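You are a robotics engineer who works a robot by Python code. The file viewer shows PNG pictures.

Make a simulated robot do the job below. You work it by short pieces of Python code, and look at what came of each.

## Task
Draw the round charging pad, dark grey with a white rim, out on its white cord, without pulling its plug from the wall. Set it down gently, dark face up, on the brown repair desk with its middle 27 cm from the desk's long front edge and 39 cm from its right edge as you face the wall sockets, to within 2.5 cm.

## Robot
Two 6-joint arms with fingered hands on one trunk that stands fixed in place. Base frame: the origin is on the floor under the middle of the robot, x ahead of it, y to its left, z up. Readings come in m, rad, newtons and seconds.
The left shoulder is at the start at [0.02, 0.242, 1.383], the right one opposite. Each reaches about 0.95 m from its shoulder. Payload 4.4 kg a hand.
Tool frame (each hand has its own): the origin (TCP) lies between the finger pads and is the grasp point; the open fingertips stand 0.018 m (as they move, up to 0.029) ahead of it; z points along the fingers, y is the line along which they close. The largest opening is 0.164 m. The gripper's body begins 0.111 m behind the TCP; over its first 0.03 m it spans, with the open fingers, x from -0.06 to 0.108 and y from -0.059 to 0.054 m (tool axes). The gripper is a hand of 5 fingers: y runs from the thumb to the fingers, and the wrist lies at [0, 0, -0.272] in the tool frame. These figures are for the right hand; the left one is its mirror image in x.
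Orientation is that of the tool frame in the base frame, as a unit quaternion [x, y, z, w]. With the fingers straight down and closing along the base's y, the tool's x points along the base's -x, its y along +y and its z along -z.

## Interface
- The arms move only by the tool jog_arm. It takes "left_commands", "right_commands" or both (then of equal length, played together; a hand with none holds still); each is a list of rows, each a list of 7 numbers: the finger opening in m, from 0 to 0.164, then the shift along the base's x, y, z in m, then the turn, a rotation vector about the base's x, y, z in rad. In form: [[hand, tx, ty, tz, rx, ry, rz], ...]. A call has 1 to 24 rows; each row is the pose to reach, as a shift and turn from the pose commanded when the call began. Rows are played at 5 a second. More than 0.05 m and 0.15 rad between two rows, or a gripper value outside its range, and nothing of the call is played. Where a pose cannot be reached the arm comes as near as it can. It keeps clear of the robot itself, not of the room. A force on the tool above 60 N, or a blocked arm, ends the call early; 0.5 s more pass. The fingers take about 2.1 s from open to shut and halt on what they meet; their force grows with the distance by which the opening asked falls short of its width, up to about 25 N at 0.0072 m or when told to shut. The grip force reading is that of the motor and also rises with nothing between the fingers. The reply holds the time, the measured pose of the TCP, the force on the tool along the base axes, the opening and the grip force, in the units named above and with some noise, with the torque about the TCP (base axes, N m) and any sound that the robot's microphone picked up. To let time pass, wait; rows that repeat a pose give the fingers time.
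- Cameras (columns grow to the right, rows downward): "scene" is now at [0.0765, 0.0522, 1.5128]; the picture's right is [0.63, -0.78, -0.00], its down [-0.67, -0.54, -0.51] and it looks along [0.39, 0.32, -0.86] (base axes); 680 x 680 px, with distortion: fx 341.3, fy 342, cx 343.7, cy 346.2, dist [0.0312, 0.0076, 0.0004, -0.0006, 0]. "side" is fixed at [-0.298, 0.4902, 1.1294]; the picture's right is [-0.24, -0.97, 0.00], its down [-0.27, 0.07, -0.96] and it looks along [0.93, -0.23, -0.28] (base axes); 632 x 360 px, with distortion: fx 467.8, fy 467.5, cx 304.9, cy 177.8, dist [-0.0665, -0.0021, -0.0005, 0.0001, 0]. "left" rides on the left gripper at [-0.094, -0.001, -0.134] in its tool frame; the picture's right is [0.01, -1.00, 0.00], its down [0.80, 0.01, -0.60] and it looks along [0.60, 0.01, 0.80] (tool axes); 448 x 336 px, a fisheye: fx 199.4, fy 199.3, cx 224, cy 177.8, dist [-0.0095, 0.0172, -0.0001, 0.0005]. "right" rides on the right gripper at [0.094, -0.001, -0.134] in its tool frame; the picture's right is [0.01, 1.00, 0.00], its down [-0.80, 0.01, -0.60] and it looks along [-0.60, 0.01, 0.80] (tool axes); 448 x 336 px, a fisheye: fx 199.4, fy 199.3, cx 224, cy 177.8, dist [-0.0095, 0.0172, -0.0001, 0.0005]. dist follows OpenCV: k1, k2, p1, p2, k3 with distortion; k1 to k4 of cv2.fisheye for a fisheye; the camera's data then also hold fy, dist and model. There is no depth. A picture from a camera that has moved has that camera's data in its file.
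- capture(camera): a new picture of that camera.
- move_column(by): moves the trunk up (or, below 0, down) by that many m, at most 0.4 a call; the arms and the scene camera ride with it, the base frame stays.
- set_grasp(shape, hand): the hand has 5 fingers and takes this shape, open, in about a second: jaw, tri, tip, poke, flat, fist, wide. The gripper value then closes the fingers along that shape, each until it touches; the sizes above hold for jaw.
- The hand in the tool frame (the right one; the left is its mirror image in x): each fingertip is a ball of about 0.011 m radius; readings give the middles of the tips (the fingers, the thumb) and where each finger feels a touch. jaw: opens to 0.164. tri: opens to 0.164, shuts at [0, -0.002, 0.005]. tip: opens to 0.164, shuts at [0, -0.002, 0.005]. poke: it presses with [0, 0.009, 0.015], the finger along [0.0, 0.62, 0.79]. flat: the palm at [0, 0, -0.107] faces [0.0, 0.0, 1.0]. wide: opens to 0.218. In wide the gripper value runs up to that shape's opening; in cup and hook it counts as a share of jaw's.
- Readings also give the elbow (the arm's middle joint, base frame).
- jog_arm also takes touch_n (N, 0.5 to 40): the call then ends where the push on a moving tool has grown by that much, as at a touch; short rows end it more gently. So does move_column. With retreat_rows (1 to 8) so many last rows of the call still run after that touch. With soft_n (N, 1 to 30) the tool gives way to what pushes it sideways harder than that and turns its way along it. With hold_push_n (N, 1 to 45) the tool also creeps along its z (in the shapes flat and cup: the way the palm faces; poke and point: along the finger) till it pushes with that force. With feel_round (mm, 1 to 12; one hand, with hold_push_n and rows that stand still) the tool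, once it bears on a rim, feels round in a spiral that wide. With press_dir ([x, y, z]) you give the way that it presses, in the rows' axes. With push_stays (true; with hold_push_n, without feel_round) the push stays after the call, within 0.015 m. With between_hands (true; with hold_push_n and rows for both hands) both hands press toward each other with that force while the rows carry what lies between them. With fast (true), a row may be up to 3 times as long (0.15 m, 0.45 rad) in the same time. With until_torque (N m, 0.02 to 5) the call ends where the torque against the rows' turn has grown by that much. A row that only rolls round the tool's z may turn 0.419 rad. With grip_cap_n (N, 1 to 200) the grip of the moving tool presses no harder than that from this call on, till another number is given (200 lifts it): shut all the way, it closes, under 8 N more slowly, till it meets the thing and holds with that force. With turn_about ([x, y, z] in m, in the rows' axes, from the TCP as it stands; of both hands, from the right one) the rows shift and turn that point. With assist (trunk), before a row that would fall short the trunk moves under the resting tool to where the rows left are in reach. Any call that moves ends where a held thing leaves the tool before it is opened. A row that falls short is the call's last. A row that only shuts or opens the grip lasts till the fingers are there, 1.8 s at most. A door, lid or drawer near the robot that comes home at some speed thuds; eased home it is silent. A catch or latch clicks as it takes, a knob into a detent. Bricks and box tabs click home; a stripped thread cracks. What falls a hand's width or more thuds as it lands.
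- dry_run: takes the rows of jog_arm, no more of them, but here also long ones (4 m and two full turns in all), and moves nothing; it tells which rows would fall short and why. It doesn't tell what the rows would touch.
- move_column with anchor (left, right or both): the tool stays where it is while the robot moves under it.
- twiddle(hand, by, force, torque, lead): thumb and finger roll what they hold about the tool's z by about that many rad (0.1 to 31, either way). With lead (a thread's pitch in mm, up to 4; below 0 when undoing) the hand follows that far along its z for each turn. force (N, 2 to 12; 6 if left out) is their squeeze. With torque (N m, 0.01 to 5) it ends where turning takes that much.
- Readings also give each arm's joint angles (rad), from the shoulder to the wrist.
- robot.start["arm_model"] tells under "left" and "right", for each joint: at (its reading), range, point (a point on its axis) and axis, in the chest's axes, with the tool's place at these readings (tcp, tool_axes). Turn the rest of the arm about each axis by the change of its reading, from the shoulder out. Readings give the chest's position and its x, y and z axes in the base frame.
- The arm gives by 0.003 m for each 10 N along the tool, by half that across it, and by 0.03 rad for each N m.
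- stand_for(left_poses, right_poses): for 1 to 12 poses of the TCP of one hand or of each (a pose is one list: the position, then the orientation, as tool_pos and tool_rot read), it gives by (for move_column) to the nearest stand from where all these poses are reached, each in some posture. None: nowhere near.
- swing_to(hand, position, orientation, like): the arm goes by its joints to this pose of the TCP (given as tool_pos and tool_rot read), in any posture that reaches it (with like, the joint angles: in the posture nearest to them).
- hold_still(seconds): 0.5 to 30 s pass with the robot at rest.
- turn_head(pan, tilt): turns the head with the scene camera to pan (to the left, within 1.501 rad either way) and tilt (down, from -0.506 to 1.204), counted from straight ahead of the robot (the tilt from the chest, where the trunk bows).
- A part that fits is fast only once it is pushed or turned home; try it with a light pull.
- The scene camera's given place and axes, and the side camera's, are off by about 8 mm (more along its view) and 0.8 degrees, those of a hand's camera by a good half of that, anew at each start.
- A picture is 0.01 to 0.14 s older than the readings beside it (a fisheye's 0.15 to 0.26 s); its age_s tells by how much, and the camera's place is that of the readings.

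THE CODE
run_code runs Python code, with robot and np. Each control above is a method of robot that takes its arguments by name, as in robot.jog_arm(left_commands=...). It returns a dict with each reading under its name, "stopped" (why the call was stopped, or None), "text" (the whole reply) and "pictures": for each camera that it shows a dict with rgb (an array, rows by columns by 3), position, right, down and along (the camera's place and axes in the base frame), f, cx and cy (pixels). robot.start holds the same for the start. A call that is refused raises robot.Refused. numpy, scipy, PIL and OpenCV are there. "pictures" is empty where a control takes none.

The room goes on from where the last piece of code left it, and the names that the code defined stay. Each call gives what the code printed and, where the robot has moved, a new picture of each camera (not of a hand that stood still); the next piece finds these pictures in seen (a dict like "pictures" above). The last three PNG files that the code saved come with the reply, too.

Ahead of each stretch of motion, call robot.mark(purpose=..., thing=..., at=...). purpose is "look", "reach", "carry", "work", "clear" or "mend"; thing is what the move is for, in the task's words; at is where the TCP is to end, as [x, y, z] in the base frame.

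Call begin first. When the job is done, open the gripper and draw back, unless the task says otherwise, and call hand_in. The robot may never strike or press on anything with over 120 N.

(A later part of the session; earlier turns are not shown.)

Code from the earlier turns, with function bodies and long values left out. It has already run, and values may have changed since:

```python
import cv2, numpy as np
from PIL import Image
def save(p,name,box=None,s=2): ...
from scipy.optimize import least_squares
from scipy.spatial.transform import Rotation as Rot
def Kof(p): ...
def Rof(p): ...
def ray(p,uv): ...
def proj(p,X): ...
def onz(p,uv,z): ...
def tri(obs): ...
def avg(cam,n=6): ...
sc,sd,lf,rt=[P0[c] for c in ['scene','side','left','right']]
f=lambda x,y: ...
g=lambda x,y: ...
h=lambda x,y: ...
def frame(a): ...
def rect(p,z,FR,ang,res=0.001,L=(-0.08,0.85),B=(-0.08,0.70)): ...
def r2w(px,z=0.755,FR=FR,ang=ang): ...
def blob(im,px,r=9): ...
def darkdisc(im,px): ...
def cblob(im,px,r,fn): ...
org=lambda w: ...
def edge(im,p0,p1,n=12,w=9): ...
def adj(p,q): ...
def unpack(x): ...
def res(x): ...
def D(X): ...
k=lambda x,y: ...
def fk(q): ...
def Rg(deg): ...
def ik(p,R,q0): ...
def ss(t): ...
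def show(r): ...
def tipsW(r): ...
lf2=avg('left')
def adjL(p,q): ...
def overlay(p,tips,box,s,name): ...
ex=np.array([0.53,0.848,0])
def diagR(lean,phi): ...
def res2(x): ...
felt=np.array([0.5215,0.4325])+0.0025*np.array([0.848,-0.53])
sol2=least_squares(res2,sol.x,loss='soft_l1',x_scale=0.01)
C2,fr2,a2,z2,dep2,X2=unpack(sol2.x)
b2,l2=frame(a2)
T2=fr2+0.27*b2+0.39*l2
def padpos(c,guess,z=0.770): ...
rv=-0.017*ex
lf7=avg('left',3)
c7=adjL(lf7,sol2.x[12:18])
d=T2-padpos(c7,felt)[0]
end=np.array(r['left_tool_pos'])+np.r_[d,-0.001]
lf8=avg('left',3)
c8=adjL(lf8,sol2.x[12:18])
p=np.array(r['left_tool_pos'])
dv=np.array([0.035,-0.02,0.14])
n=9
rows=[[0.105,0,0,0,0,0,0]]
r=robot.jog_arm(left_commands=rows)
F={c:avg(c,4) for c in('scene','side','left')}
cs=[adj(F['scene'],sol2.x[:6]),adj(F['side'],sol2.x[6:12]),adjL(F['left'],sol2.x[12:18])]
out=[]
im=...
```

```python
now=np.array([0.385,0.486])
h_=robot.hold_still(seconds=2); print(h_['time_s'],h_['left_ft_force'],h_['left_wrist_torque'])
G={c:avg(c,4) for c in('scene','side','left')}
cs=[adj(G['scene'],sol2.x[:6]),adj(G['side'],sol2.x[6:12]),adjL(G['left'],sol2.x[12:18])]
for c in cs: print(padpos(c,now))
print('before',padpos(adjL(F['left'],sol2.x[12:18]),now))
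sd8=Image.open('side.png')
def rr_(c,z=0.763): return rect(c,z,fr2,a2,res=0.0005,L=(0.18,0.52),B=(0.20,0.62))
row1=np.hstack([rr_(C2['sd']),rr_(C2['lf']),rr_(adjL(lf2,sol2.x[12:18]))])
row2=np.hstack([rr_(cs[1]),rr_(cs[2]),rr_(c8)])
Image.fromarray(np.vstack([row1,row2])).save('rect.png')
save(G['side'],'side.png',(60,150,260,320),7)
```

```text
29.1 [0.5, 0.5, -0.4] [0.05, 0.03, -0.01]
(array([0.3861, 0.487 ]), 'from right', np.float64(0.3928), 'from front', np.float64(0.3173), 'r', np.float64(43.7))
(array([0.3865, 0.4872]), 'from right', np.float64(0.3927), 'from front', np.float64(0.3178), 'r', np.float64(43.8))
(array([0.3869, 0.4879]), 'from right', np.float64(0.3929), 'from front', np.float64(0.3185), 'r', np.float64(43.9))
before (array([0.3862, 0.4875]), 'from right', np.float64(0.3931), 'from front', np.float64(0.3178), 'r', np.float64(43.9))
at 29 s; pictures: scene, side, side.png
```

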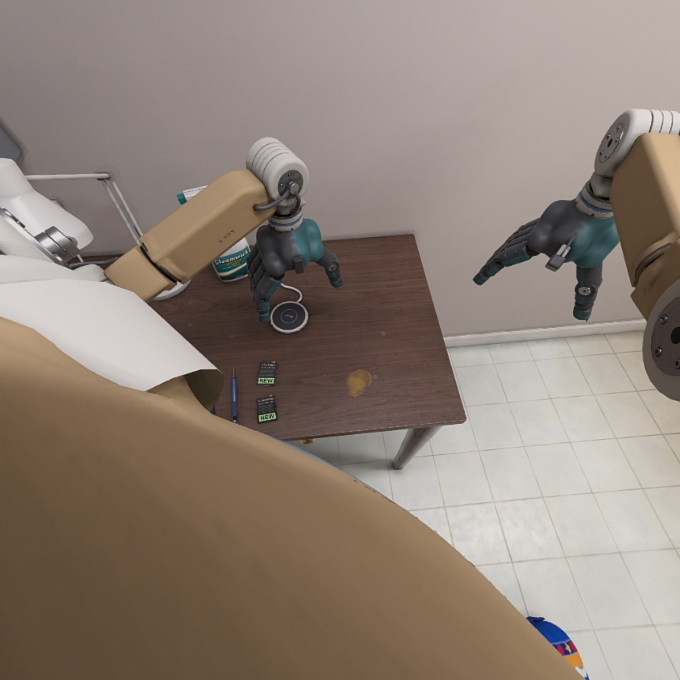

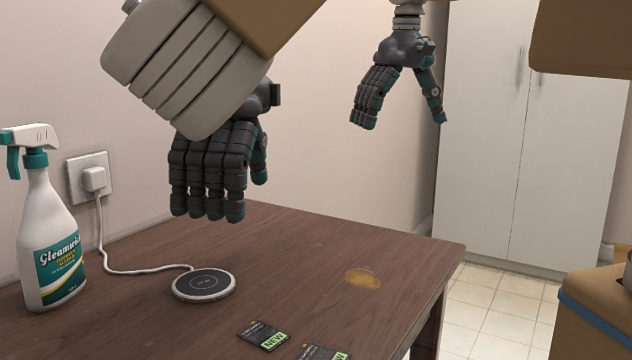

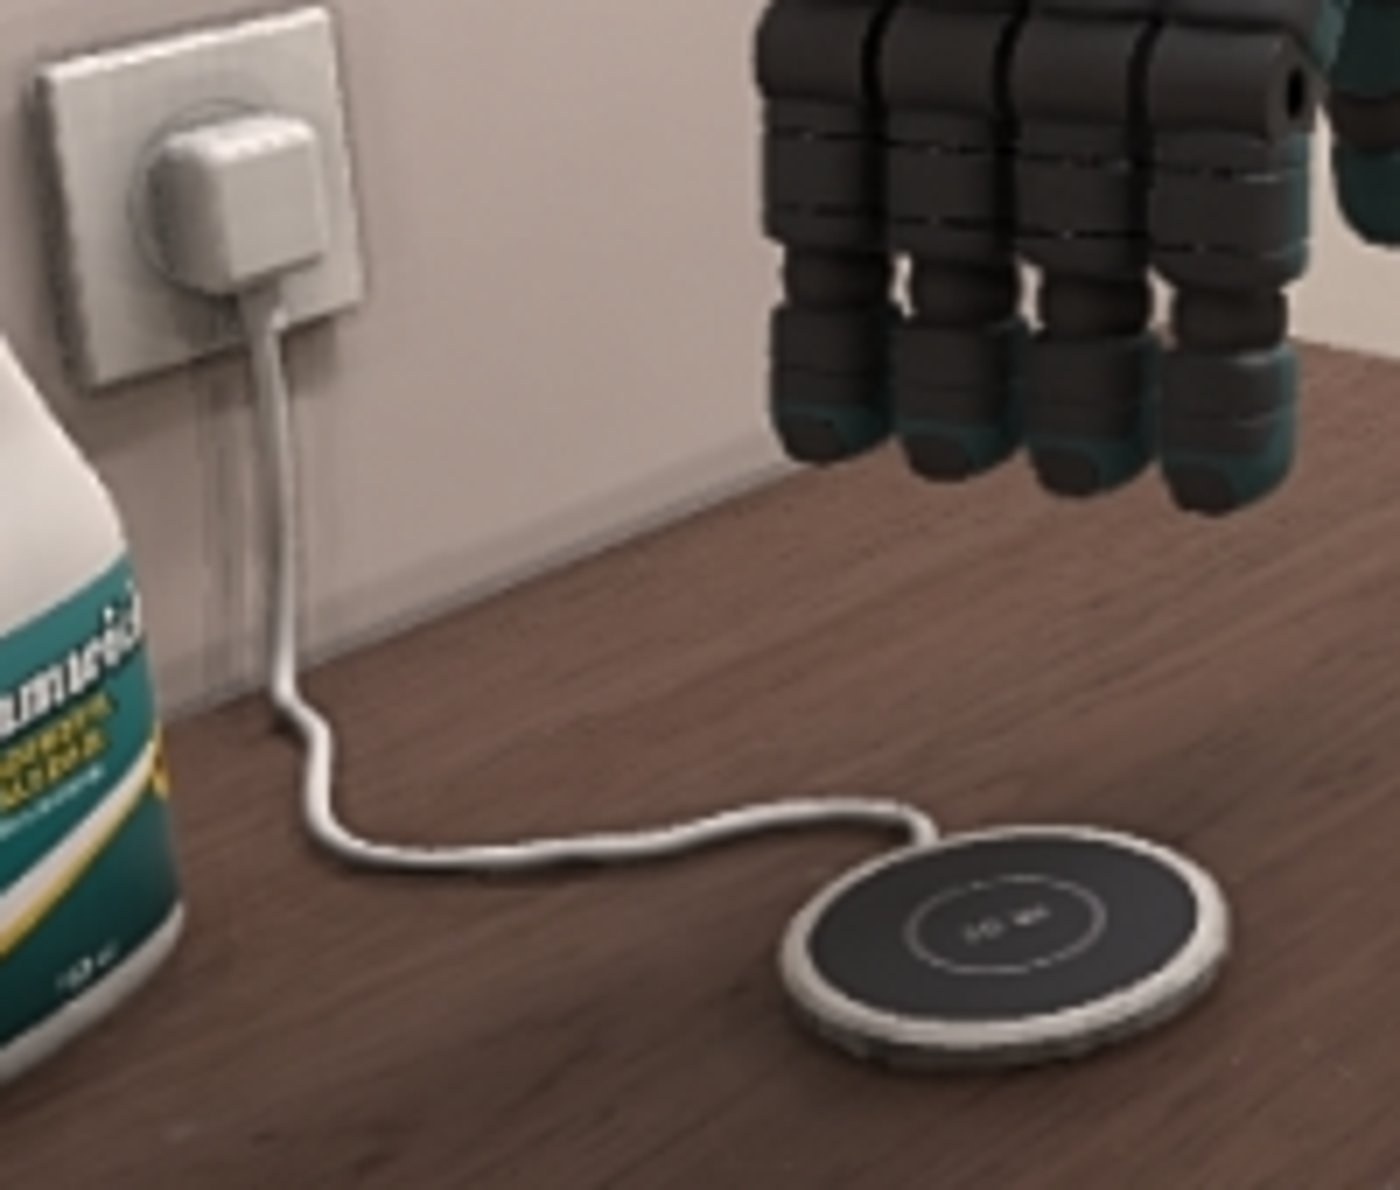

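View /workdir/runs/start0/rect.png

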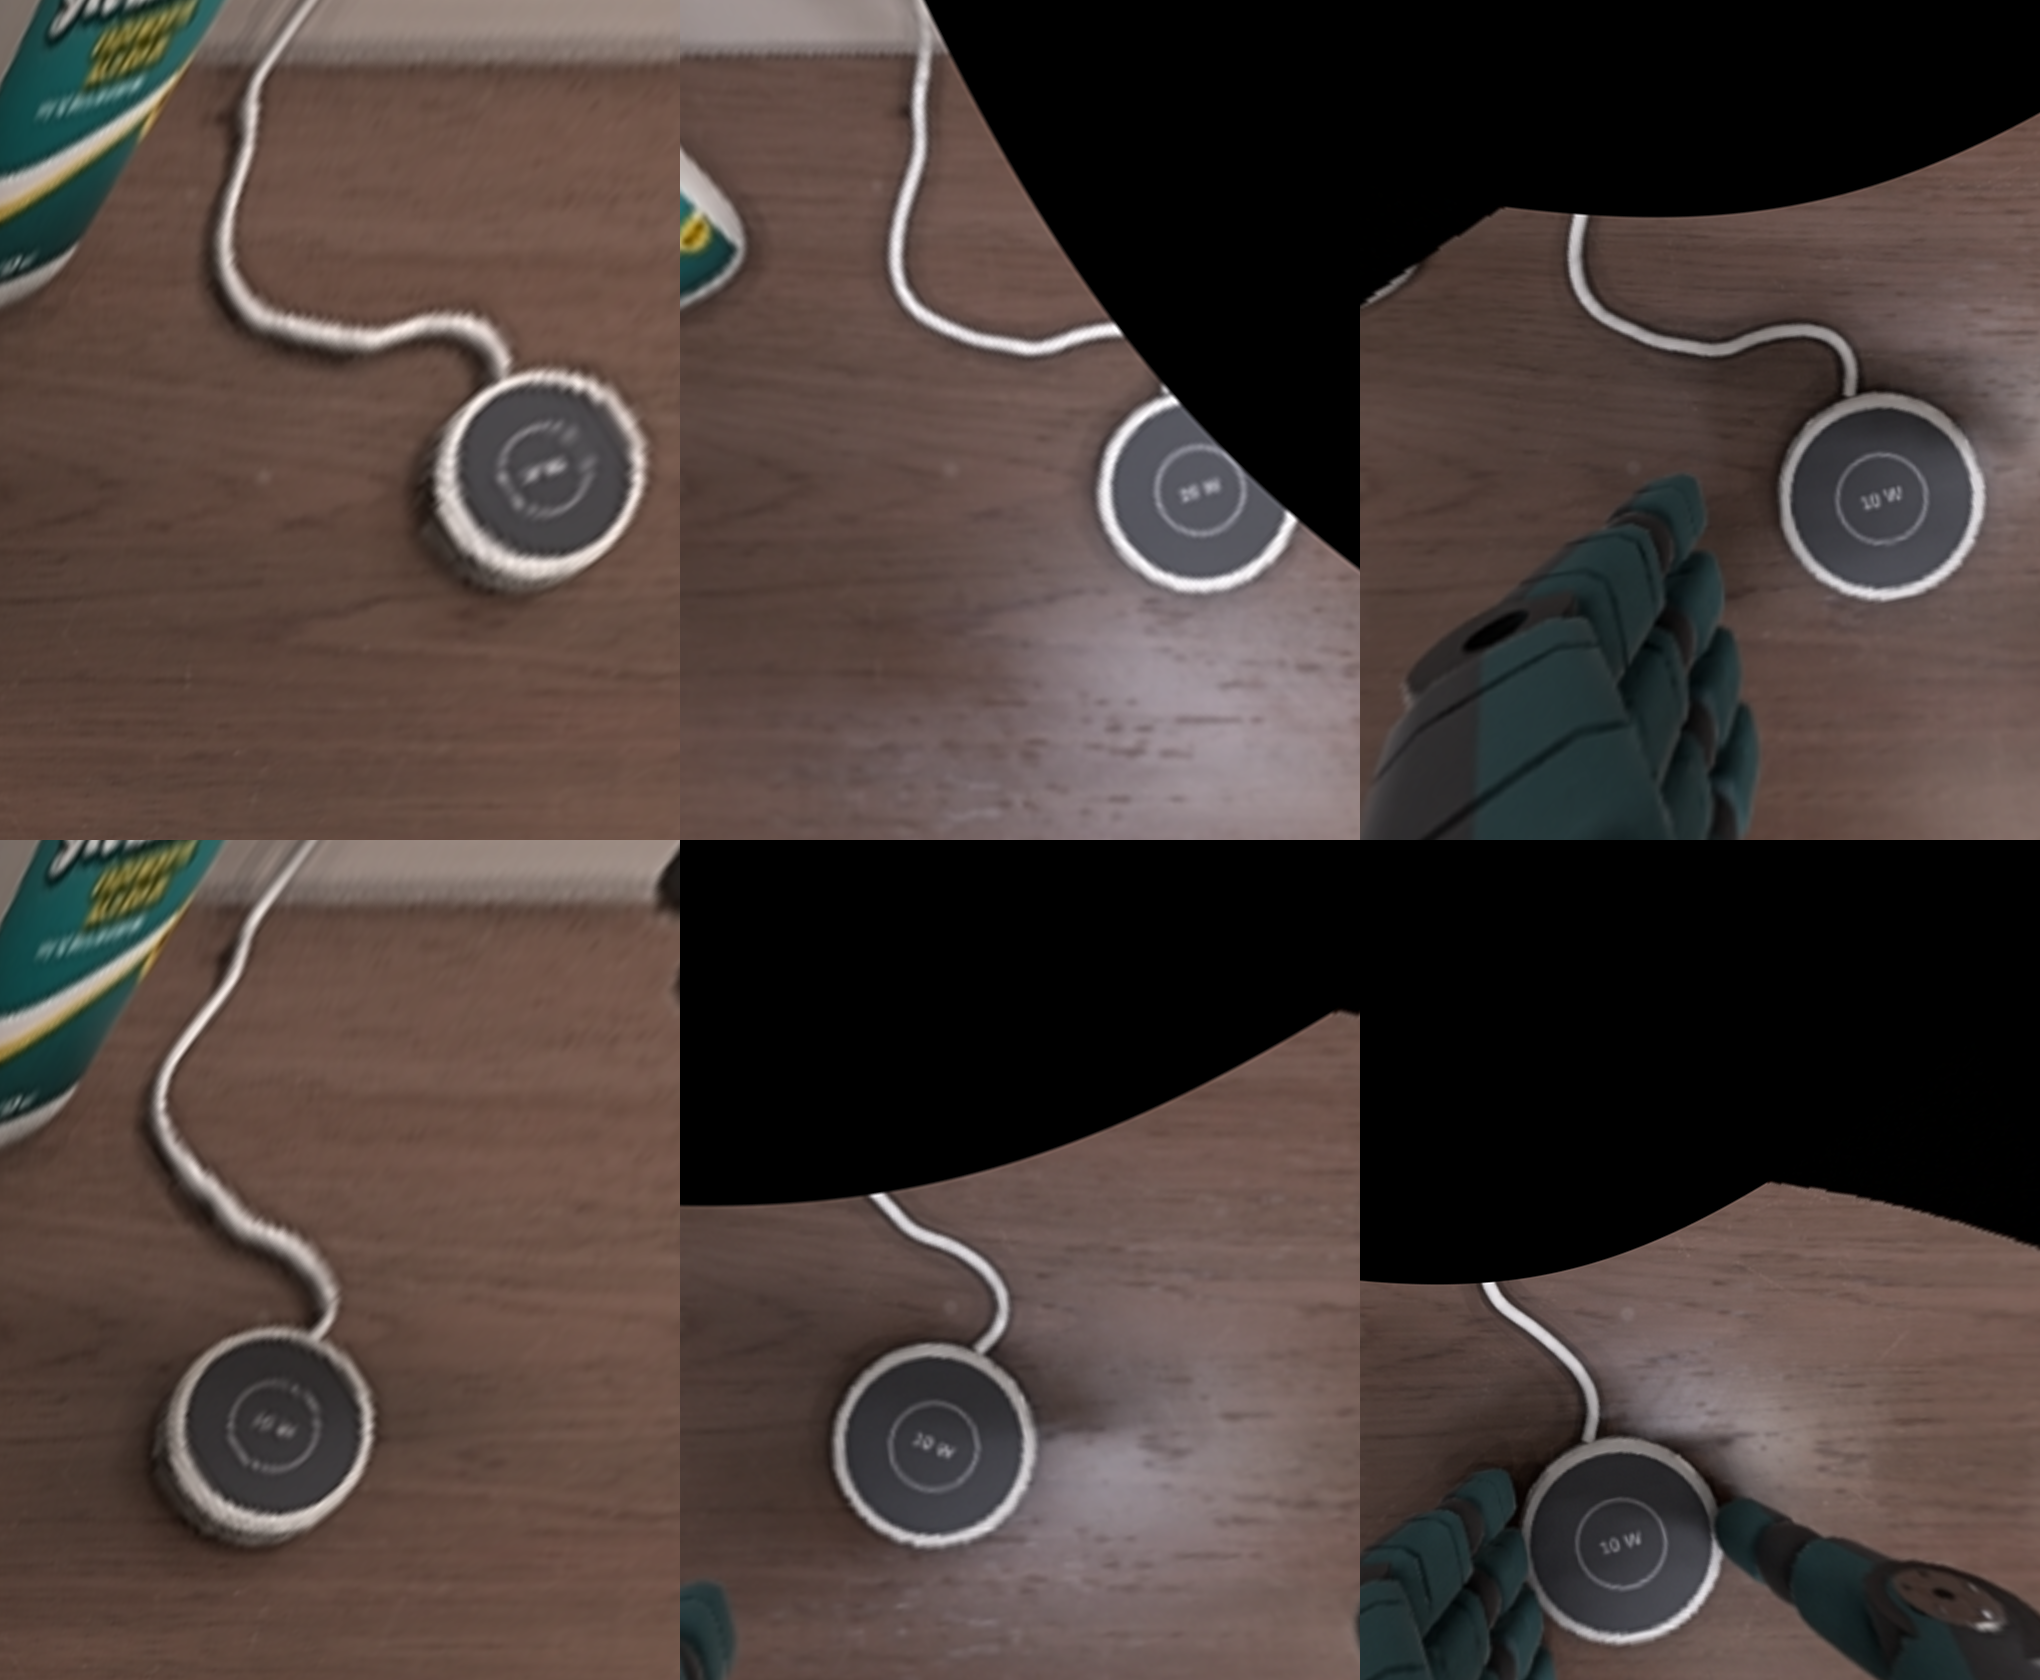

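```python
from scipy.optimize import minimize
from scipy.interpolate import splprep,splev
# desk coords: x = to the right (-L), y = back (B), z above desk
raw=np.array([(0.392,0.577,0.108),(0.394,0.578,0.06),(0.397,0.578,0.02),(0.401,0.565,0.004),(0.401,0.545,0.003),(0.409,0.515,0.003),(0.412,0.49,0.003),(0.4025,0.466,0.003),(0.375,0.451,0.003),(0.345,0.445,0.003),(0.32,0.452,0.003),(0.2975,0.455,0.003),(0.28,0.4475,0.003),(0.274,0.4325,0.004),(0.2755,0.4225,0.005)])
raw[:,0]*=-1
s=np.r_[0,np.cumsum(np.linalg.norm(np.diff(raw,axis=0),axis=1))]; print('cord',s[-1]); N=14
nodes=np.array([np.interp(np.linspace(0,s[-1],N+1),s,raw[:,i]) for i in range(3)]).T
segs=np.diff(nodes,axis=0); pc0=np.array([-0.261,0.375,0.005]); hlen=s[-1]/N
def chain(th):
    Rs=Rot.from_rotvec(th.reshape(-1,3)).as_matrix(); R=np.eye(3); p=nodes[0].copy(); P=[p]
    for i in range(N):
        R=R@Rs[i]; p=p+R@segs[i]; P.append(p)
    R=R@Rs[N]
    return np.array(P),p+R@(pc0-nodes[-1]),R
wj=np.ones(N+1); wj[[0,-1]]=2
def solve(x,y,yaw,th0=None):
    Rt=Rot.from_euler('z',yaw).as_matrix(); K=3e3
    def e(th):
        P,c,R=chain(th); E=Rt.T@R
        return np.r_[(th.reshape(-1,3)*np.sqrt(wj/hlen)[:,None]).ravel(),K*(c-[x,y,0.005]),100*np.array([E[2,1]-E[1,2],E[0,2]-E[2,0],E[1,0]-E[0,1]])/2,K*np.minimum(P[1:-1,2]-0.0029,0)]
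    so=least_squares(e,np.zeros(3*(N+1)) if th0 is None else th0)
    f_=so.fun[3*(N+1):]; return so.x,K*f_[:3],100*f_[5],so.cost   # force and torque of cord on pad, per EI
th,F_,M_,E_=solve(-0.393,0.318,np.radians(-44)); print('now',F_.round(1),round(M_,2),E_); print(chain(th)[0].round(3).tolist())
for B in (0.318,0.29,0.28,0.27):
    t=th.copy()
    for yw in (-60,-50,-40,-30,-20,-10,0):
        t,F_,M_,E_=solve(-0.39,B,np.radians(yw),t); print(B,yw,'F',F_.round(1),'|F|',np.hypot(*F_[:2]).round(1),'M',round(M_,2),'eff',round(np.hypot(np.hypot(*F_[:2]),M_/0.04),1),'E',round(E_,2))
```

```text
cord 0.3671956104879155
now [ 4.8 11.4  2.5] 1.12 0.8669750634387677
[[-0.392, 0.577, 0.108], [-0.393, 0.577, 0.082], [-0.395, 0.577, 0.056], [-0.397, 0.577, 0.03], [-0.404, 0.567, 0.008], [-0.412, 0.544, 0.004], [-0.427, 0.522, 0.005], [-0.44, 0.5, 0.005], [-0.444, 0.474, 0.005], [-0.432, 0.451, 0.005], [-0.415, 0.431, 0.004], [-0.393, 0.417, 0.004], [-0.371, 0.405, 0.003], [-0.357, 0.383, 0.003], [-0.37, 0.362, 0.005]]
0.318 -60 F [-20.3  25.1   5.6] |F| 32.3 M 6.27 eff 160.0 E 1.92
0.318 -50 F [-5.4 14.6  3.3] |F| 15.6 M 3.2 eff 81.4 E 1.09
0.318 -40 F [ 9.1 11.8  2.5] |F| 14.9 M 0.13 eff 15.2 E 0.8
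0.318 -30 F [24.1 15.5  3.1] |F| 28.6 M -3.2 eff 84.9 E 1.06
0.318 -20 F [40.3 25.   4.8] |F| 47.4 M -6.99 eff 181.0 E 1.95
0.318 -10 F [58.2 40.1  7.5] |F| 70.7 M -11.38 eff 293.1 E 3.54
0.318 0 F [78.1 60.8 10.9] |F| 99.0 M -16.46 eff 423.2 E 5.96
0.29 -60 F [-35.7 128.9  27.7] |F| 133.8 M 9.84 eff 280.1 E 3.96
0.29 -50 F [-16.1 104.7  22.3] |F| 105.9 M 4.98 eff 163.5 E 2.67
0.29 -40 F [ 1.9 93.3 19.7] |F| 93.3 M 0.49 eff 94.1 E 2.2
0.29 -30 F [19.6 92.3 19.2] |F| 94.3 M -4.05 eff 138.4 E 2.5
0.29 -20 F [38.  99.9 20.4] |F| 106.9 M -8.93 eff 247.6 E 3.63
0.29 -10 F [ 57.8 115.7  23.1] |F| 129.3 M -14.38 eff 382.2 E 5.66
0.29 0 F [ 79.5 139.4  27.1] |F| 160.5 M -20.56 eff 538.5 E 8.69
0.28 -60 F [-43.5 181.9  38.9] |F| 187.1 M 11.97 eff 353.0 E 5.5
0.28 -50 F [-21.3 149.1  31.6] |F| 150.6 M 6.15 eff 215.2 E 3.93
0.28 -40 F [ -1.5 132.5  27.8] |F| 132.6 M 0.93 eff 134.6 E 3.32
0.28 -30 F [ 17.6 128.6  26.7] |F| 129.7 M -4.19 eff 166.8 E 3.6
0.28 -20 F [ 37.1 135.   27.6] |F| 140.0 M -9.59 eff 277.7 E 4.8
0.28 -10 F [ 57.8 150.9  30.3] |F| 161.6 M -15.54 eff 420.7 E 6.98
0.28 0 F [ 80.5 176.1  34.7] |F| 193.7 M -22.22 eff 588.3 E 10.27
0.27 -60 F [-53.3 248.9  53.5] |F| 254.5 M 14.85 eff 450.1 E 7.64
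0.27 -50 F [-27.8 203.8  43.2] |F| 205.7 M 7.77 eff 282.9 E 5.69
0.27 -40 F [ -5.7 180.1  37.8] |F| 180.1 M 1.64 eff 184.7 E 4.87
0.27 -30 F [ 15.1 172.   35.7] |F| 172.7 M -4.2 eff 202.1 E 5.1
0.27 -20 F [ 36.  176.7  36.2] |F| 180.3 M -10.21 eff 312.6 E 6.35
0.27 -10 F [ 57.9 192.7  39. ] |F| 201.2 M -16.74 eff 464.3 E 8.69
0.27 0 F [ 81.7 219.7  43.9] |F| 234.5 M -24.02 eff 644.6 E 12.24
at 29 s; pictures: none, as the robot has not moved
```

```python
from scipy.interpolate import RegularGridInterpolator as RGI
xs=[-0.41,-0.39,-0.37]; ys=[0.27,0.285,0.30,0.32,0.34]; ws=np.radians([-65,-50,-35,-20,0.5])
Tb=np.zeros((3,5,5,3)); t=th.copy()
for i,x_ in enumerate(xs):
    t0=th.copy()
    for j,y_ in enumerate(ys):
        t=t0.copy()
        for k_,w_ in enumerate(ws):
            t,F_,M_,_=solve(x_,y_,w_,t); Tb[i,j,k_]=[F_[0],F_[1],M_]
            if k_==0: t0=t.copy()
W=RGI((xs,ys,ws),Tb,bounds_error=False,fill_value=None)
def sim(f,rho,EI=0.002,m=0.1,c=0.0):
    q=np.array([-0.391,0.273,0.]); v=np.zeros(3); Mi=np.array([m,m,m*0.05**2/2]); dt=0.002; Sg=np.array([1,1,rho])
    for it in range(600):
        v=v+dt*(EI*W(q)[0]-c*v*Sg**2)/Mi
        # implicit friction on the limit ellipsoid
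        u=v*Sg; mm=Mi/Sg**2; imp=f*EI*dt
        if np.linalg.norm(u*mm)<=imp: break
        lam=np.linalg.norm(u)
        for _ in range(8): un=u/(1+imp/(mm*lam)); lam=max(np.linalg.norm(un),1e-9)
        v=un/Sg; q=q+dt*v
    return q[:2].round(3).tolist(),round(np.degrees(q[2]))
print('seen (-0.393,0.318) -44')
for rho in (0.033,0.045):
    for c in (0,0.5):
        print(rho,c,[(f,sim(f,rho,c=c)) for f in (40,80,120,160,200,260)])
```

```text
seen (-0.393,0.318) -44
0.033 0 [(40, ([-0.337, 0.328], -26)), (80, ([-0.381, 0.347], -40)), (120, ([-0.388, 0.33], -29)), (160, ([-0.388, 0.313], -35)), (200, ([-0.388, 0.301], -43)), (260, ([-0.388, 0.289], -49))]
0.033 0.5 [(40, ([-0.384, 0.333], -40)), (80, ([-0.388, 0.319], -33)), (120, ([-0.388, 0.307], -37)), (160, ([-0.388, 0.297], -43)), (200, ([-0.388, 0.29], -47)), (260, ([-0.388, 0.285], -43))]
0.045 0 [(40, ([-0.334, 0.322], -25)), (80, ([-0.383, 0.349], -30)), (120, ([-0.387, 0.328], -35)), (160, ([-0.386, 0.31], -44)), (200, ([-0.386, 0.298], -47)), (260, ([-0.386, 0.29], -40))]
0.045 0.5 [(40, ([-0.385, 0.33], -35)), (80, ([-0.386, 0.314], -39)), (120, ([-0.386, 0.302], -43)), (160, ([-0.386, 0.294], -42)), (200, ([-0.387, 0.289], -38)), (260, ([-0.387, 0.285], -32))]
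at 29 s; pictures: none, as the robot has not moved
```

```python
cmd=np.array([0.387,0.4327,0.920]); YAW2=8
ydir=np.array([-np.sin(np.radians(YAW2)),np.cos(np.radians(YAW2))])
goal=np.r_[np.array([0.387,0.488])+0.002*ydir,0.7808]; d=goal-cmd
n=15; rows=[]
for i in range(1,n+1):
    t=i/n; u=ss(t/0.7); v=1-(1-ss(t))**1.25
    rows.append([0.149+(0.118-0.149)*u,d[0]*u,d[1]*u,d[2]*v,0,0,np.radians(YAW2-58)*u])
print(np.round(rows,3)[:,[1,2,3,6]].tolist())
print(robot.dry_run(left_commands=rows)['text'])
robot.mark(purpose="mend",thing="round charging pad",at=goal.tolist())
r=robot.jog_arm(left_commands=rows); show(r); print(tipsW(r).round(4)); cmd=goal.copy()
lf9=avg('left',3); c9=adjL(lf9,sol2.x[12:18]); overlay(c9,tipsW(r),(80,20,360,240),5,'left.png'); print(padpos(c9,now))
```

```text
[[-0.0, 0.001, -0.002, -0.022], [-0.0, 0.005, -0.008, -0.083], [-0.0, 0.011, -0.018, -0.173], [-0.0, 0.019, -0.03, -0.283], [-0.0, 0.027, -0.044, -0.405], [-0.0, 0.035, -0.058, -0.529], [-0.0, 0.042, -0.073, -0.646], [-0.0, 0.049, -0.088, -0.748], [-0.0, 0.054, -0.101, -0.824], [-0.0, 0.057, -0.113, -0.867], [-0.0, 0.057, -0.123, -0.873], [-0.0, 0.057, -0.131, -0.873], [-0.0, 0.057, -0.136, -0.873], [-0.0, 0.057, -0.139, -0.873], [-0.0, 0.057, -0.139, -0.873]]
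every row is in reach
left fingertips at the last pose, as now bent (base frame): [[0.417, 0.581, 0.775], [0.388, 0.577, 0.775], [0.361, 0.574, 0.775], [0.332, 0.57, 0.775], [0.399, 0.402, 0.777]]
stopped None
time_s 32.5
left_tool_pos [0.3869, 0.4907, 0.7824]
left_tool_rot [-0.07, 0.998, 0.004, -0.001]
left_ft_force [-0.3, 0.0, 0.8]
left_wrist_torque [-0.03, 0.01, -0.01]
left_width 0.1206
left_gripper_force 0.0
left_fingertips [[-0.0433, 0.0704, 0.0068], [-0.014, 0.0708, 0.0066], [0.0139, 0.0707, 0.0077], [0.043, 0.0705, 0.0075], [-0.0003, -0.0731, 0.0036]]
left_elbow [0.0571, 0.4537, 1.0998]
chest position [0.0087, 0.005, 1.3809]
["left joints allow a turn about the tool's z of: [1.396, -4.363]"] {}
[[0.4199 0.5665 0.7761]
 [0.3909 0.5628 0.7764]
 [0.3632 0.5588 0.7753]
 [0.3345 0.5546 0.7755]
 [0.3974 0.4184 0.7782]]
(array([0.3846, 0.4867]), 'from right', np.float64(0.3937), 'from front', np.float64(0.3161), 'r', np.float64(44.0))
at 32 s; pictures: scene, left, side, left.png
```

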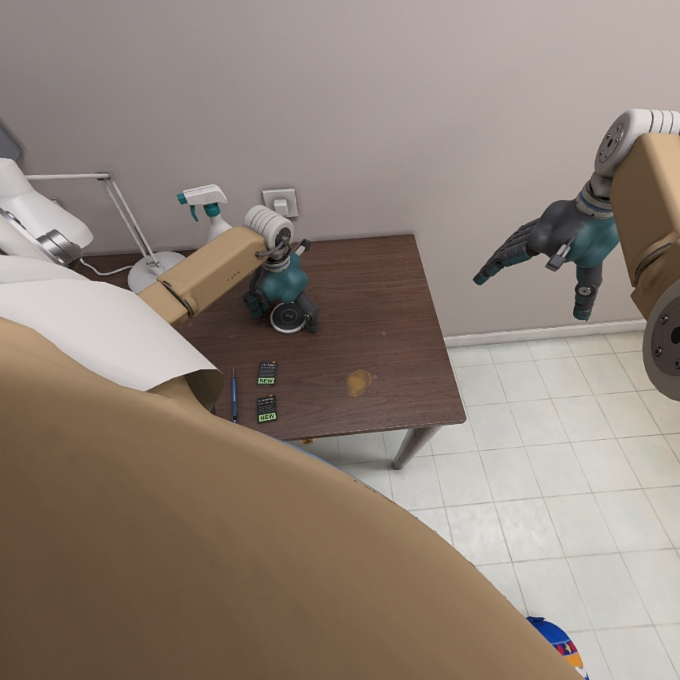

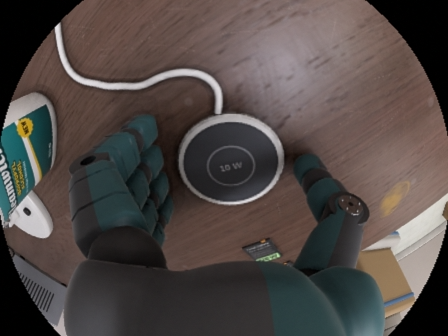

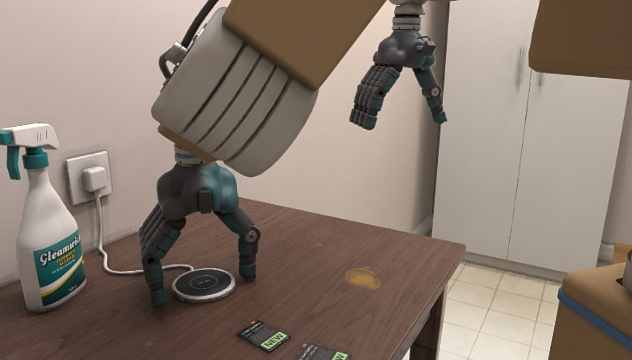

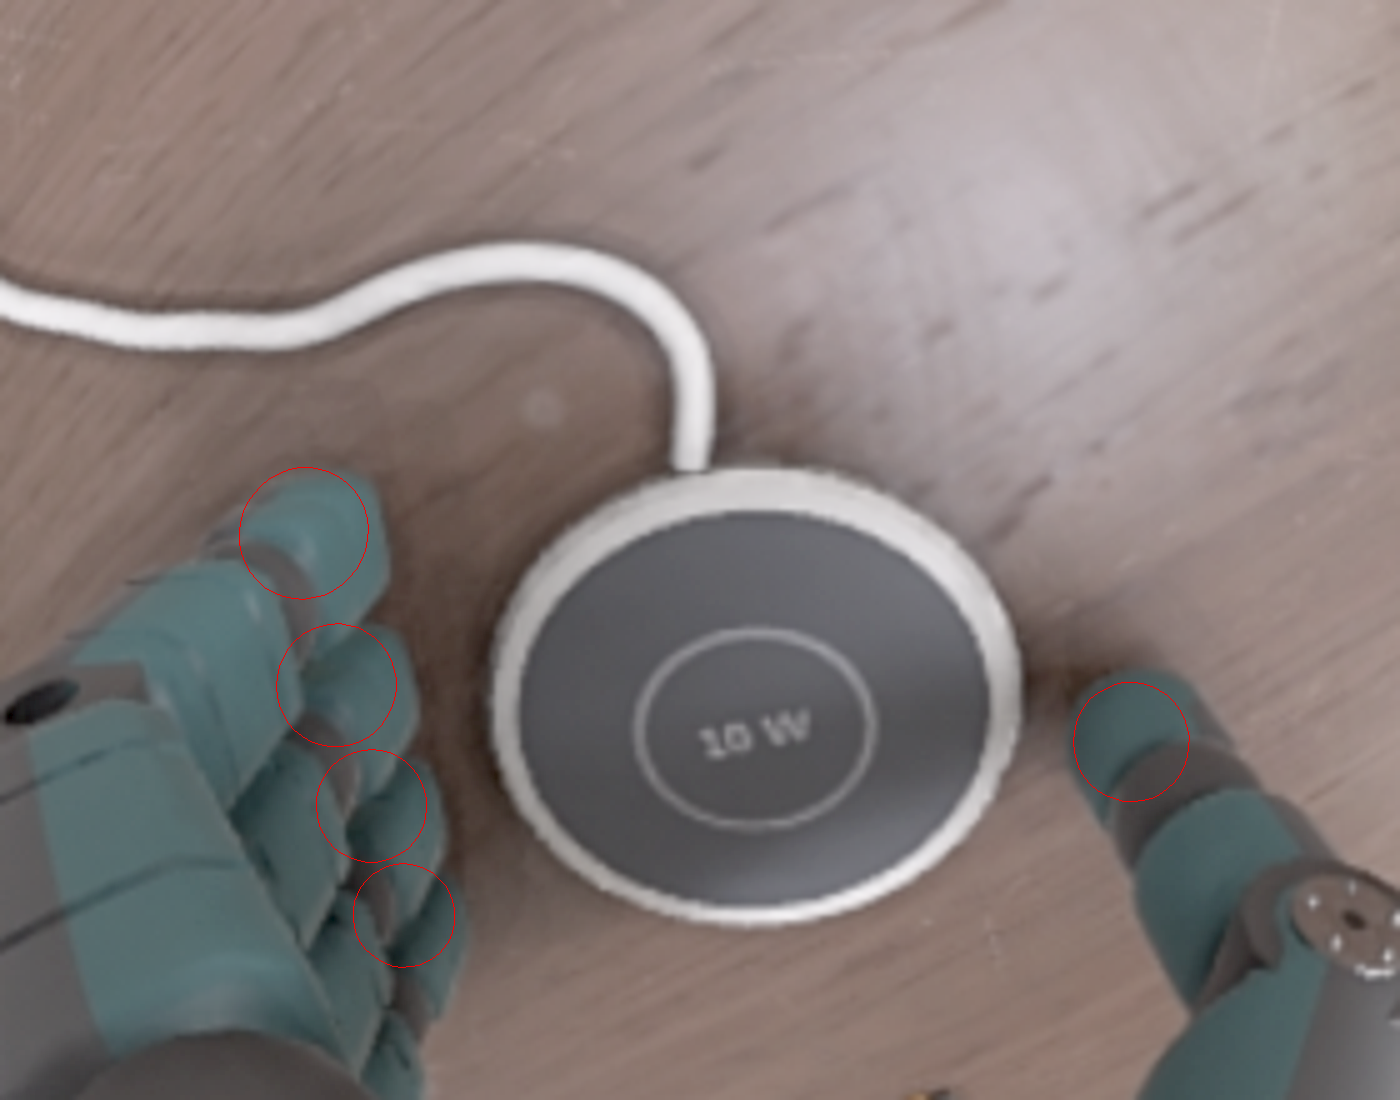

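```python
d=-(0.3175-0.272)*b2+(0.390-0.393)*l2; print(d)
robot.mark(purpose="mend",thing="round charging pad",at=(cmd+np.r_[d,-0.0006]).tolist())
n=11; rows=[[0.1,0,0,-0.0006,0,0,0],[0.09,0,0,-0.0006,0,0,0],[0.083,0,0,-0.0006,0,0,0],[0.083,0,0,-0.0006,0,0,0]]
rows+=[[0.083,*(d*ss(i/n)),-0.0006,0,0,np.radians(8)*ss(i/n)] for i in range(1,n+1)]
r=robot.jog_arm(left_commands=rows,grip_cap_n=6); show(r); cmd=cmd+np.r_[d,-0.0006]
def look(guess,name='rect.png'):
    p=avg('left',3); c=adjL(p,sol2.x[12:18]); print(padpos(c,guess))
    s_=avg('side',3); cs_=adj(s_,sol2.x[6:12])
    ims_=[rr_(c,0.768),rr_(cs_,0.768)]
    for im in ims_: cv2.circle(im,(260,700),100,(255,0,0),1)
    Image.fromarray(np.hstack(ims_)).save(name); return c,cs_
c10=look(T2)
```

```text
[-0.03020256 -0.03416219]
stopped None
time_s 37.3
left_tool_pos [0.3555, 0.4564, 0.7812]
left_tool_rot [-0.137, 0.991, 0.006, -0.002]
left_ft_force [0.8, 1.1, 3.2]
left_wrist_torque [0.01, 0.0, 0.0]
left_width 0.0843
left_gripper_force 5.6
left_fingertips [[-0.0429, 0.0534, 0.0071], [-0.0138, 0.0541, 0.0068], [0.0137, 0.0542, 0.006], [0.0428, 0.0548, 0.0068], [0.0, -0.0562, 0.0032]]
left_elbow [0.0253, 0.44, 1.0861]
chest position [0.0083, 0.0047, 1.3809]
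["left joints allow a turn about the tool's z of: [1.571, -4.189]"] {'left_touch': [None, [-0.0121, 0.0469, 0.014], [0.0116, 0.0478, 0.0131], None, [0.0009, -0.0467, 0.0121]]}
(array([0.3554, 0.4544]), 'from right', np.float64(0.3913), 'from front', np.float64(0.2726), 'r', np.float64(43.6))
at 37 s; pictures: scene, left, side, rect.png
```

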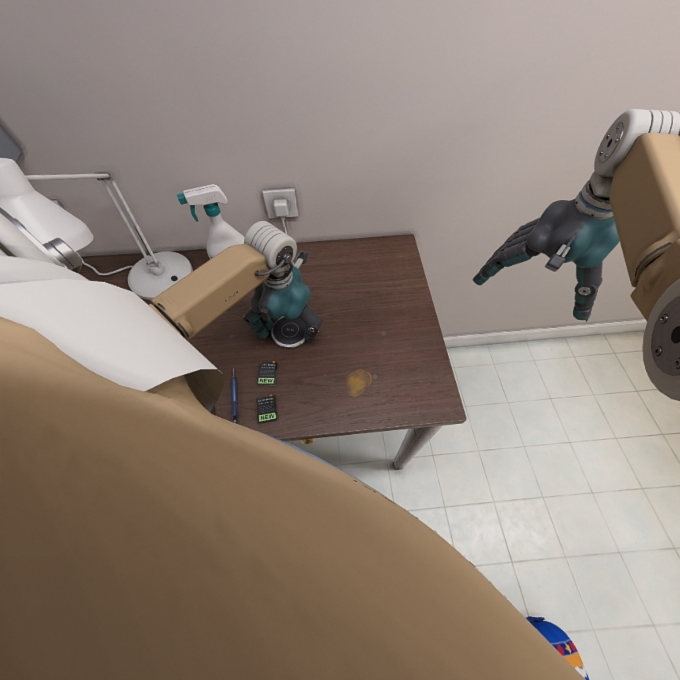

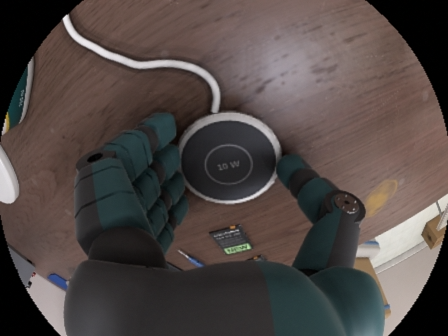

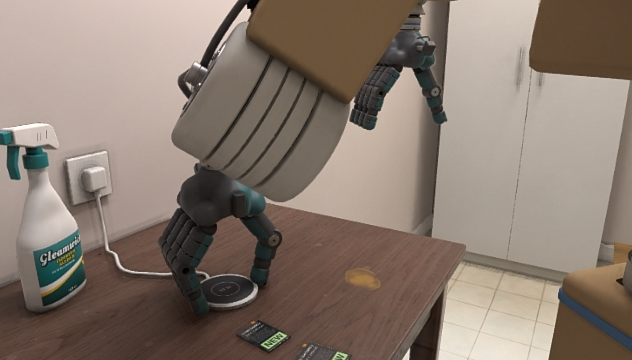

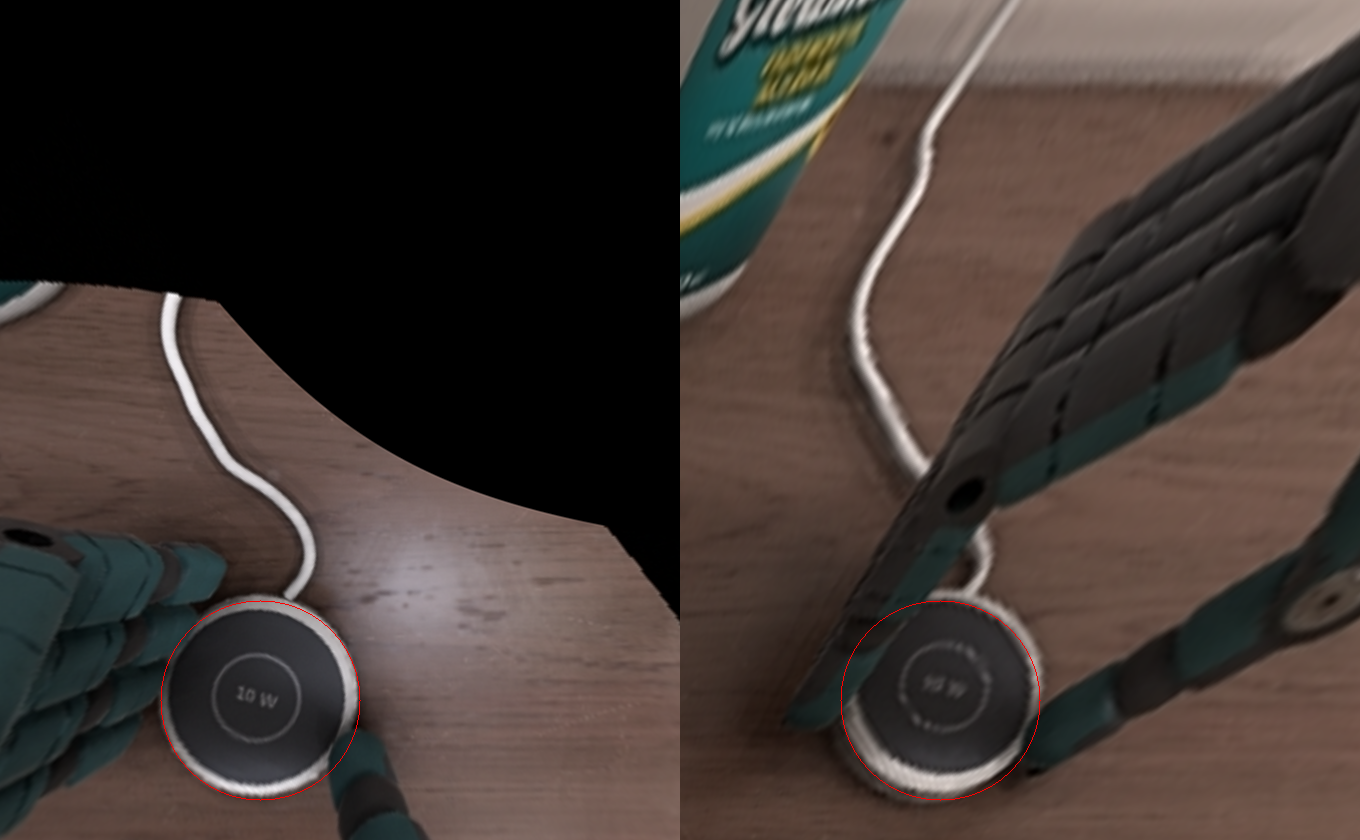

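```python
robot.mark(purpose="clear",thing="round charging pad",at=cmd.tolist())
r=robot.jog_arm(left_commands=[[w,0,0,0,0,0,0] for w in (0.087,0.0905,0.094,0.0975,0.101,0.101,0.101)]); show(r)
c11=look(T2)
```

```text
stopped None
time_s 39.7
left_tool_pos [0.3557, 0.4561, 0.7822]
left_tool_rot [-0.137, 0.991, 0.005, -0.003]
left_ft_force [-0.7, -0.2, 0.1]
left_wrist_torque [-0.01, 0.01, 0.02]
left_width 0.1002
left_gripper_force 0.1
left_fingertips [[-0.0432, 0.0612, 0.0066], [-0.0142, 0.0613, 0.0078], [0.0141, 0.0612, 0.0067], [0.0431, 0.0612, 0.0075], [-0.0007, -0.0657, 0.0033]]
left_elbow [0.0253, 0.44, 1.0861]
chest position [0.0083, 0.0048, 1.3809]
["left joints allow a turn about the tool's z of: [1.571, -4.189]"] {}
(array([0.3638, 0.4577]), 'from right', np.float64(0.3877), 'from front', np.float64(0.2809), 'r', np.float64(43.7))
at 40 s; pictures: scene, left, side, rect.png
```

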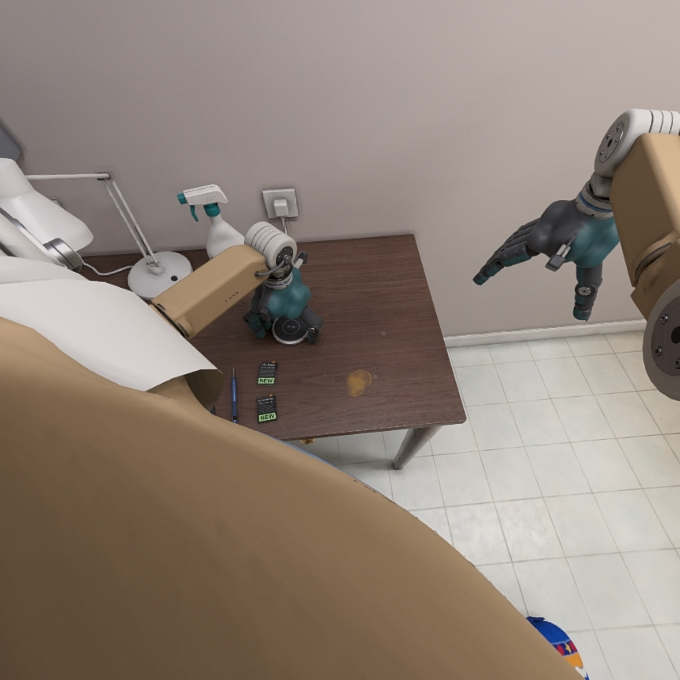

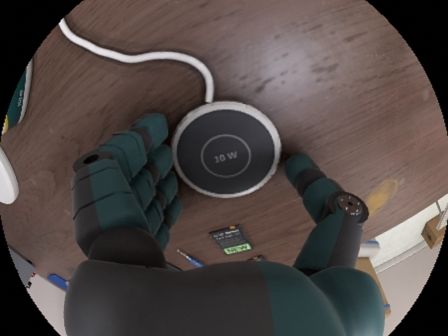

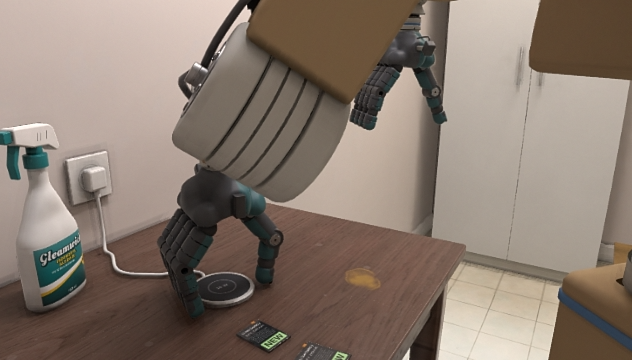

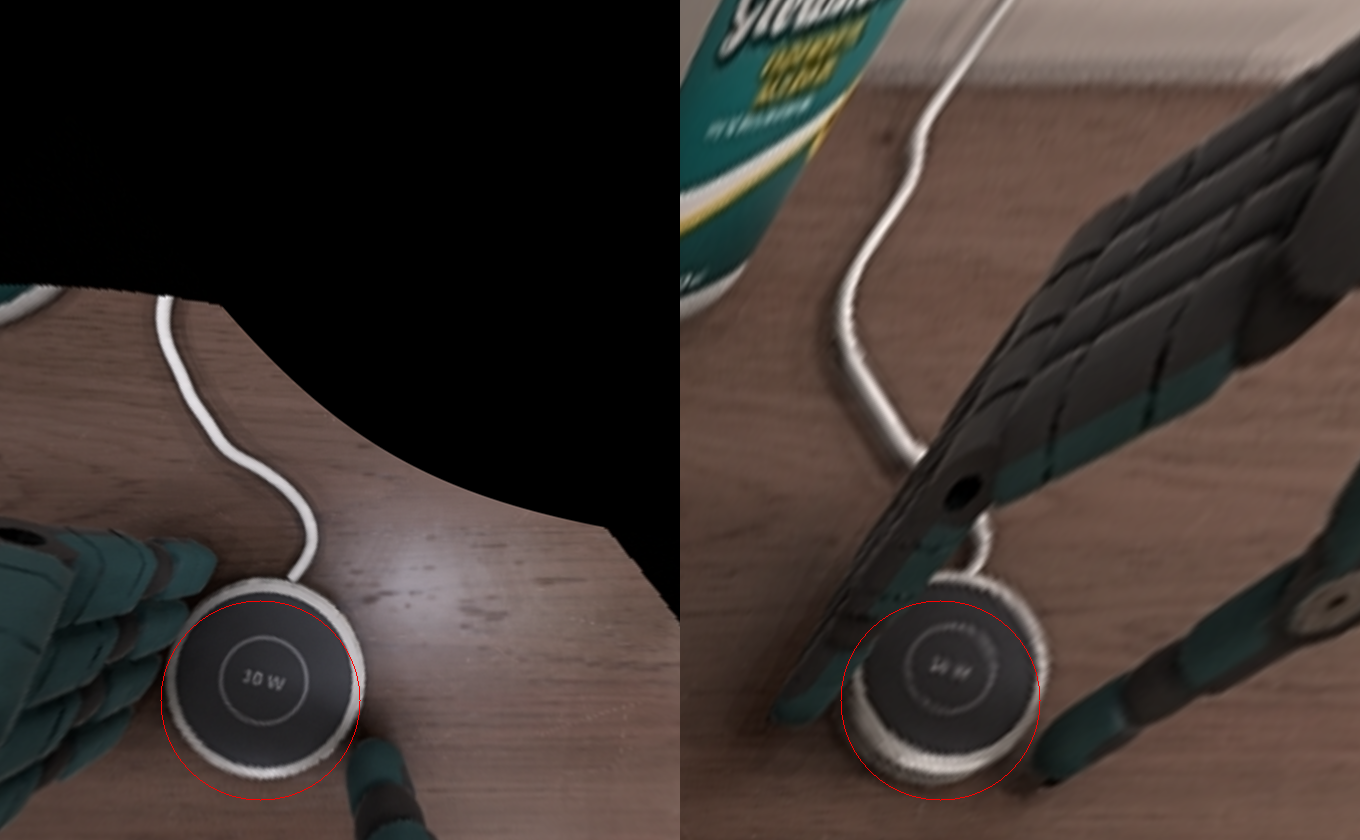

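```python
def padtool(c,p_):
    W_=padpos(c,T2)[0]; return Rot.from_quat(p_['left_tool_rot']).inv().apply(np.r_[W_,0.77]-np.array(p_['left_tool_pos'])).round(4)
A0=avg('left',6)
h_=robot.hold_still(seconds=3); show(h_)
A1=avg('left',6)
for p in (A0,A1):
    c=adjL(dict(p,**{k:A0[k] for k in('position','right','down','along')}),sol2.x[12:18]); print(padpos(c,T2))
Image.fromarray(np.hstack([A0['rgb'][80:220,130:310],A1['rgb'][80:220,130:310]])).resize((1800,700),Image.BICUBIC).point(lambda v:255*(v/255)**0.6).save('left.png')
```

```text
stopped None
time_s 42.7
left_tool_pos [0.3557, 0.4562, 0.7822]
left_tool_rot [-0.137, 0.991, 0.005, -0.003]
left_ft_force [-0.1, -0.1, -0.3]
left_wrist_torque [0.04, 0.0, 0.01]
left_width 0.1002
left_gripper_force 0.1
left_fingertips [[-0.0432, 0.0612, 0.0066], [-0.0142, 0.0613, 0.0078], [0.0141, 0.0612, 0.0067], [0.0431, 0.0612, 0.0075], [-0.0007, -0.0657, 0.0033]]
left_elbow [0.0253, 0.44, 1.0861]
chest position [0.0083, 0.0048, 1.3809]
[] {}
(array([0.3638, 0.4577]), 'from right', np.float64(0.3877), 'from front', np.float64(0.2809), 'r', np.float64(43.7))
(array([0.364 , 0.4577]), 'from right', np.float64(0.3876), 'from front', np.float64(0.281), 'r', np.float64(43.7))
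at 43 s; pictures: scene, side, left.png
```

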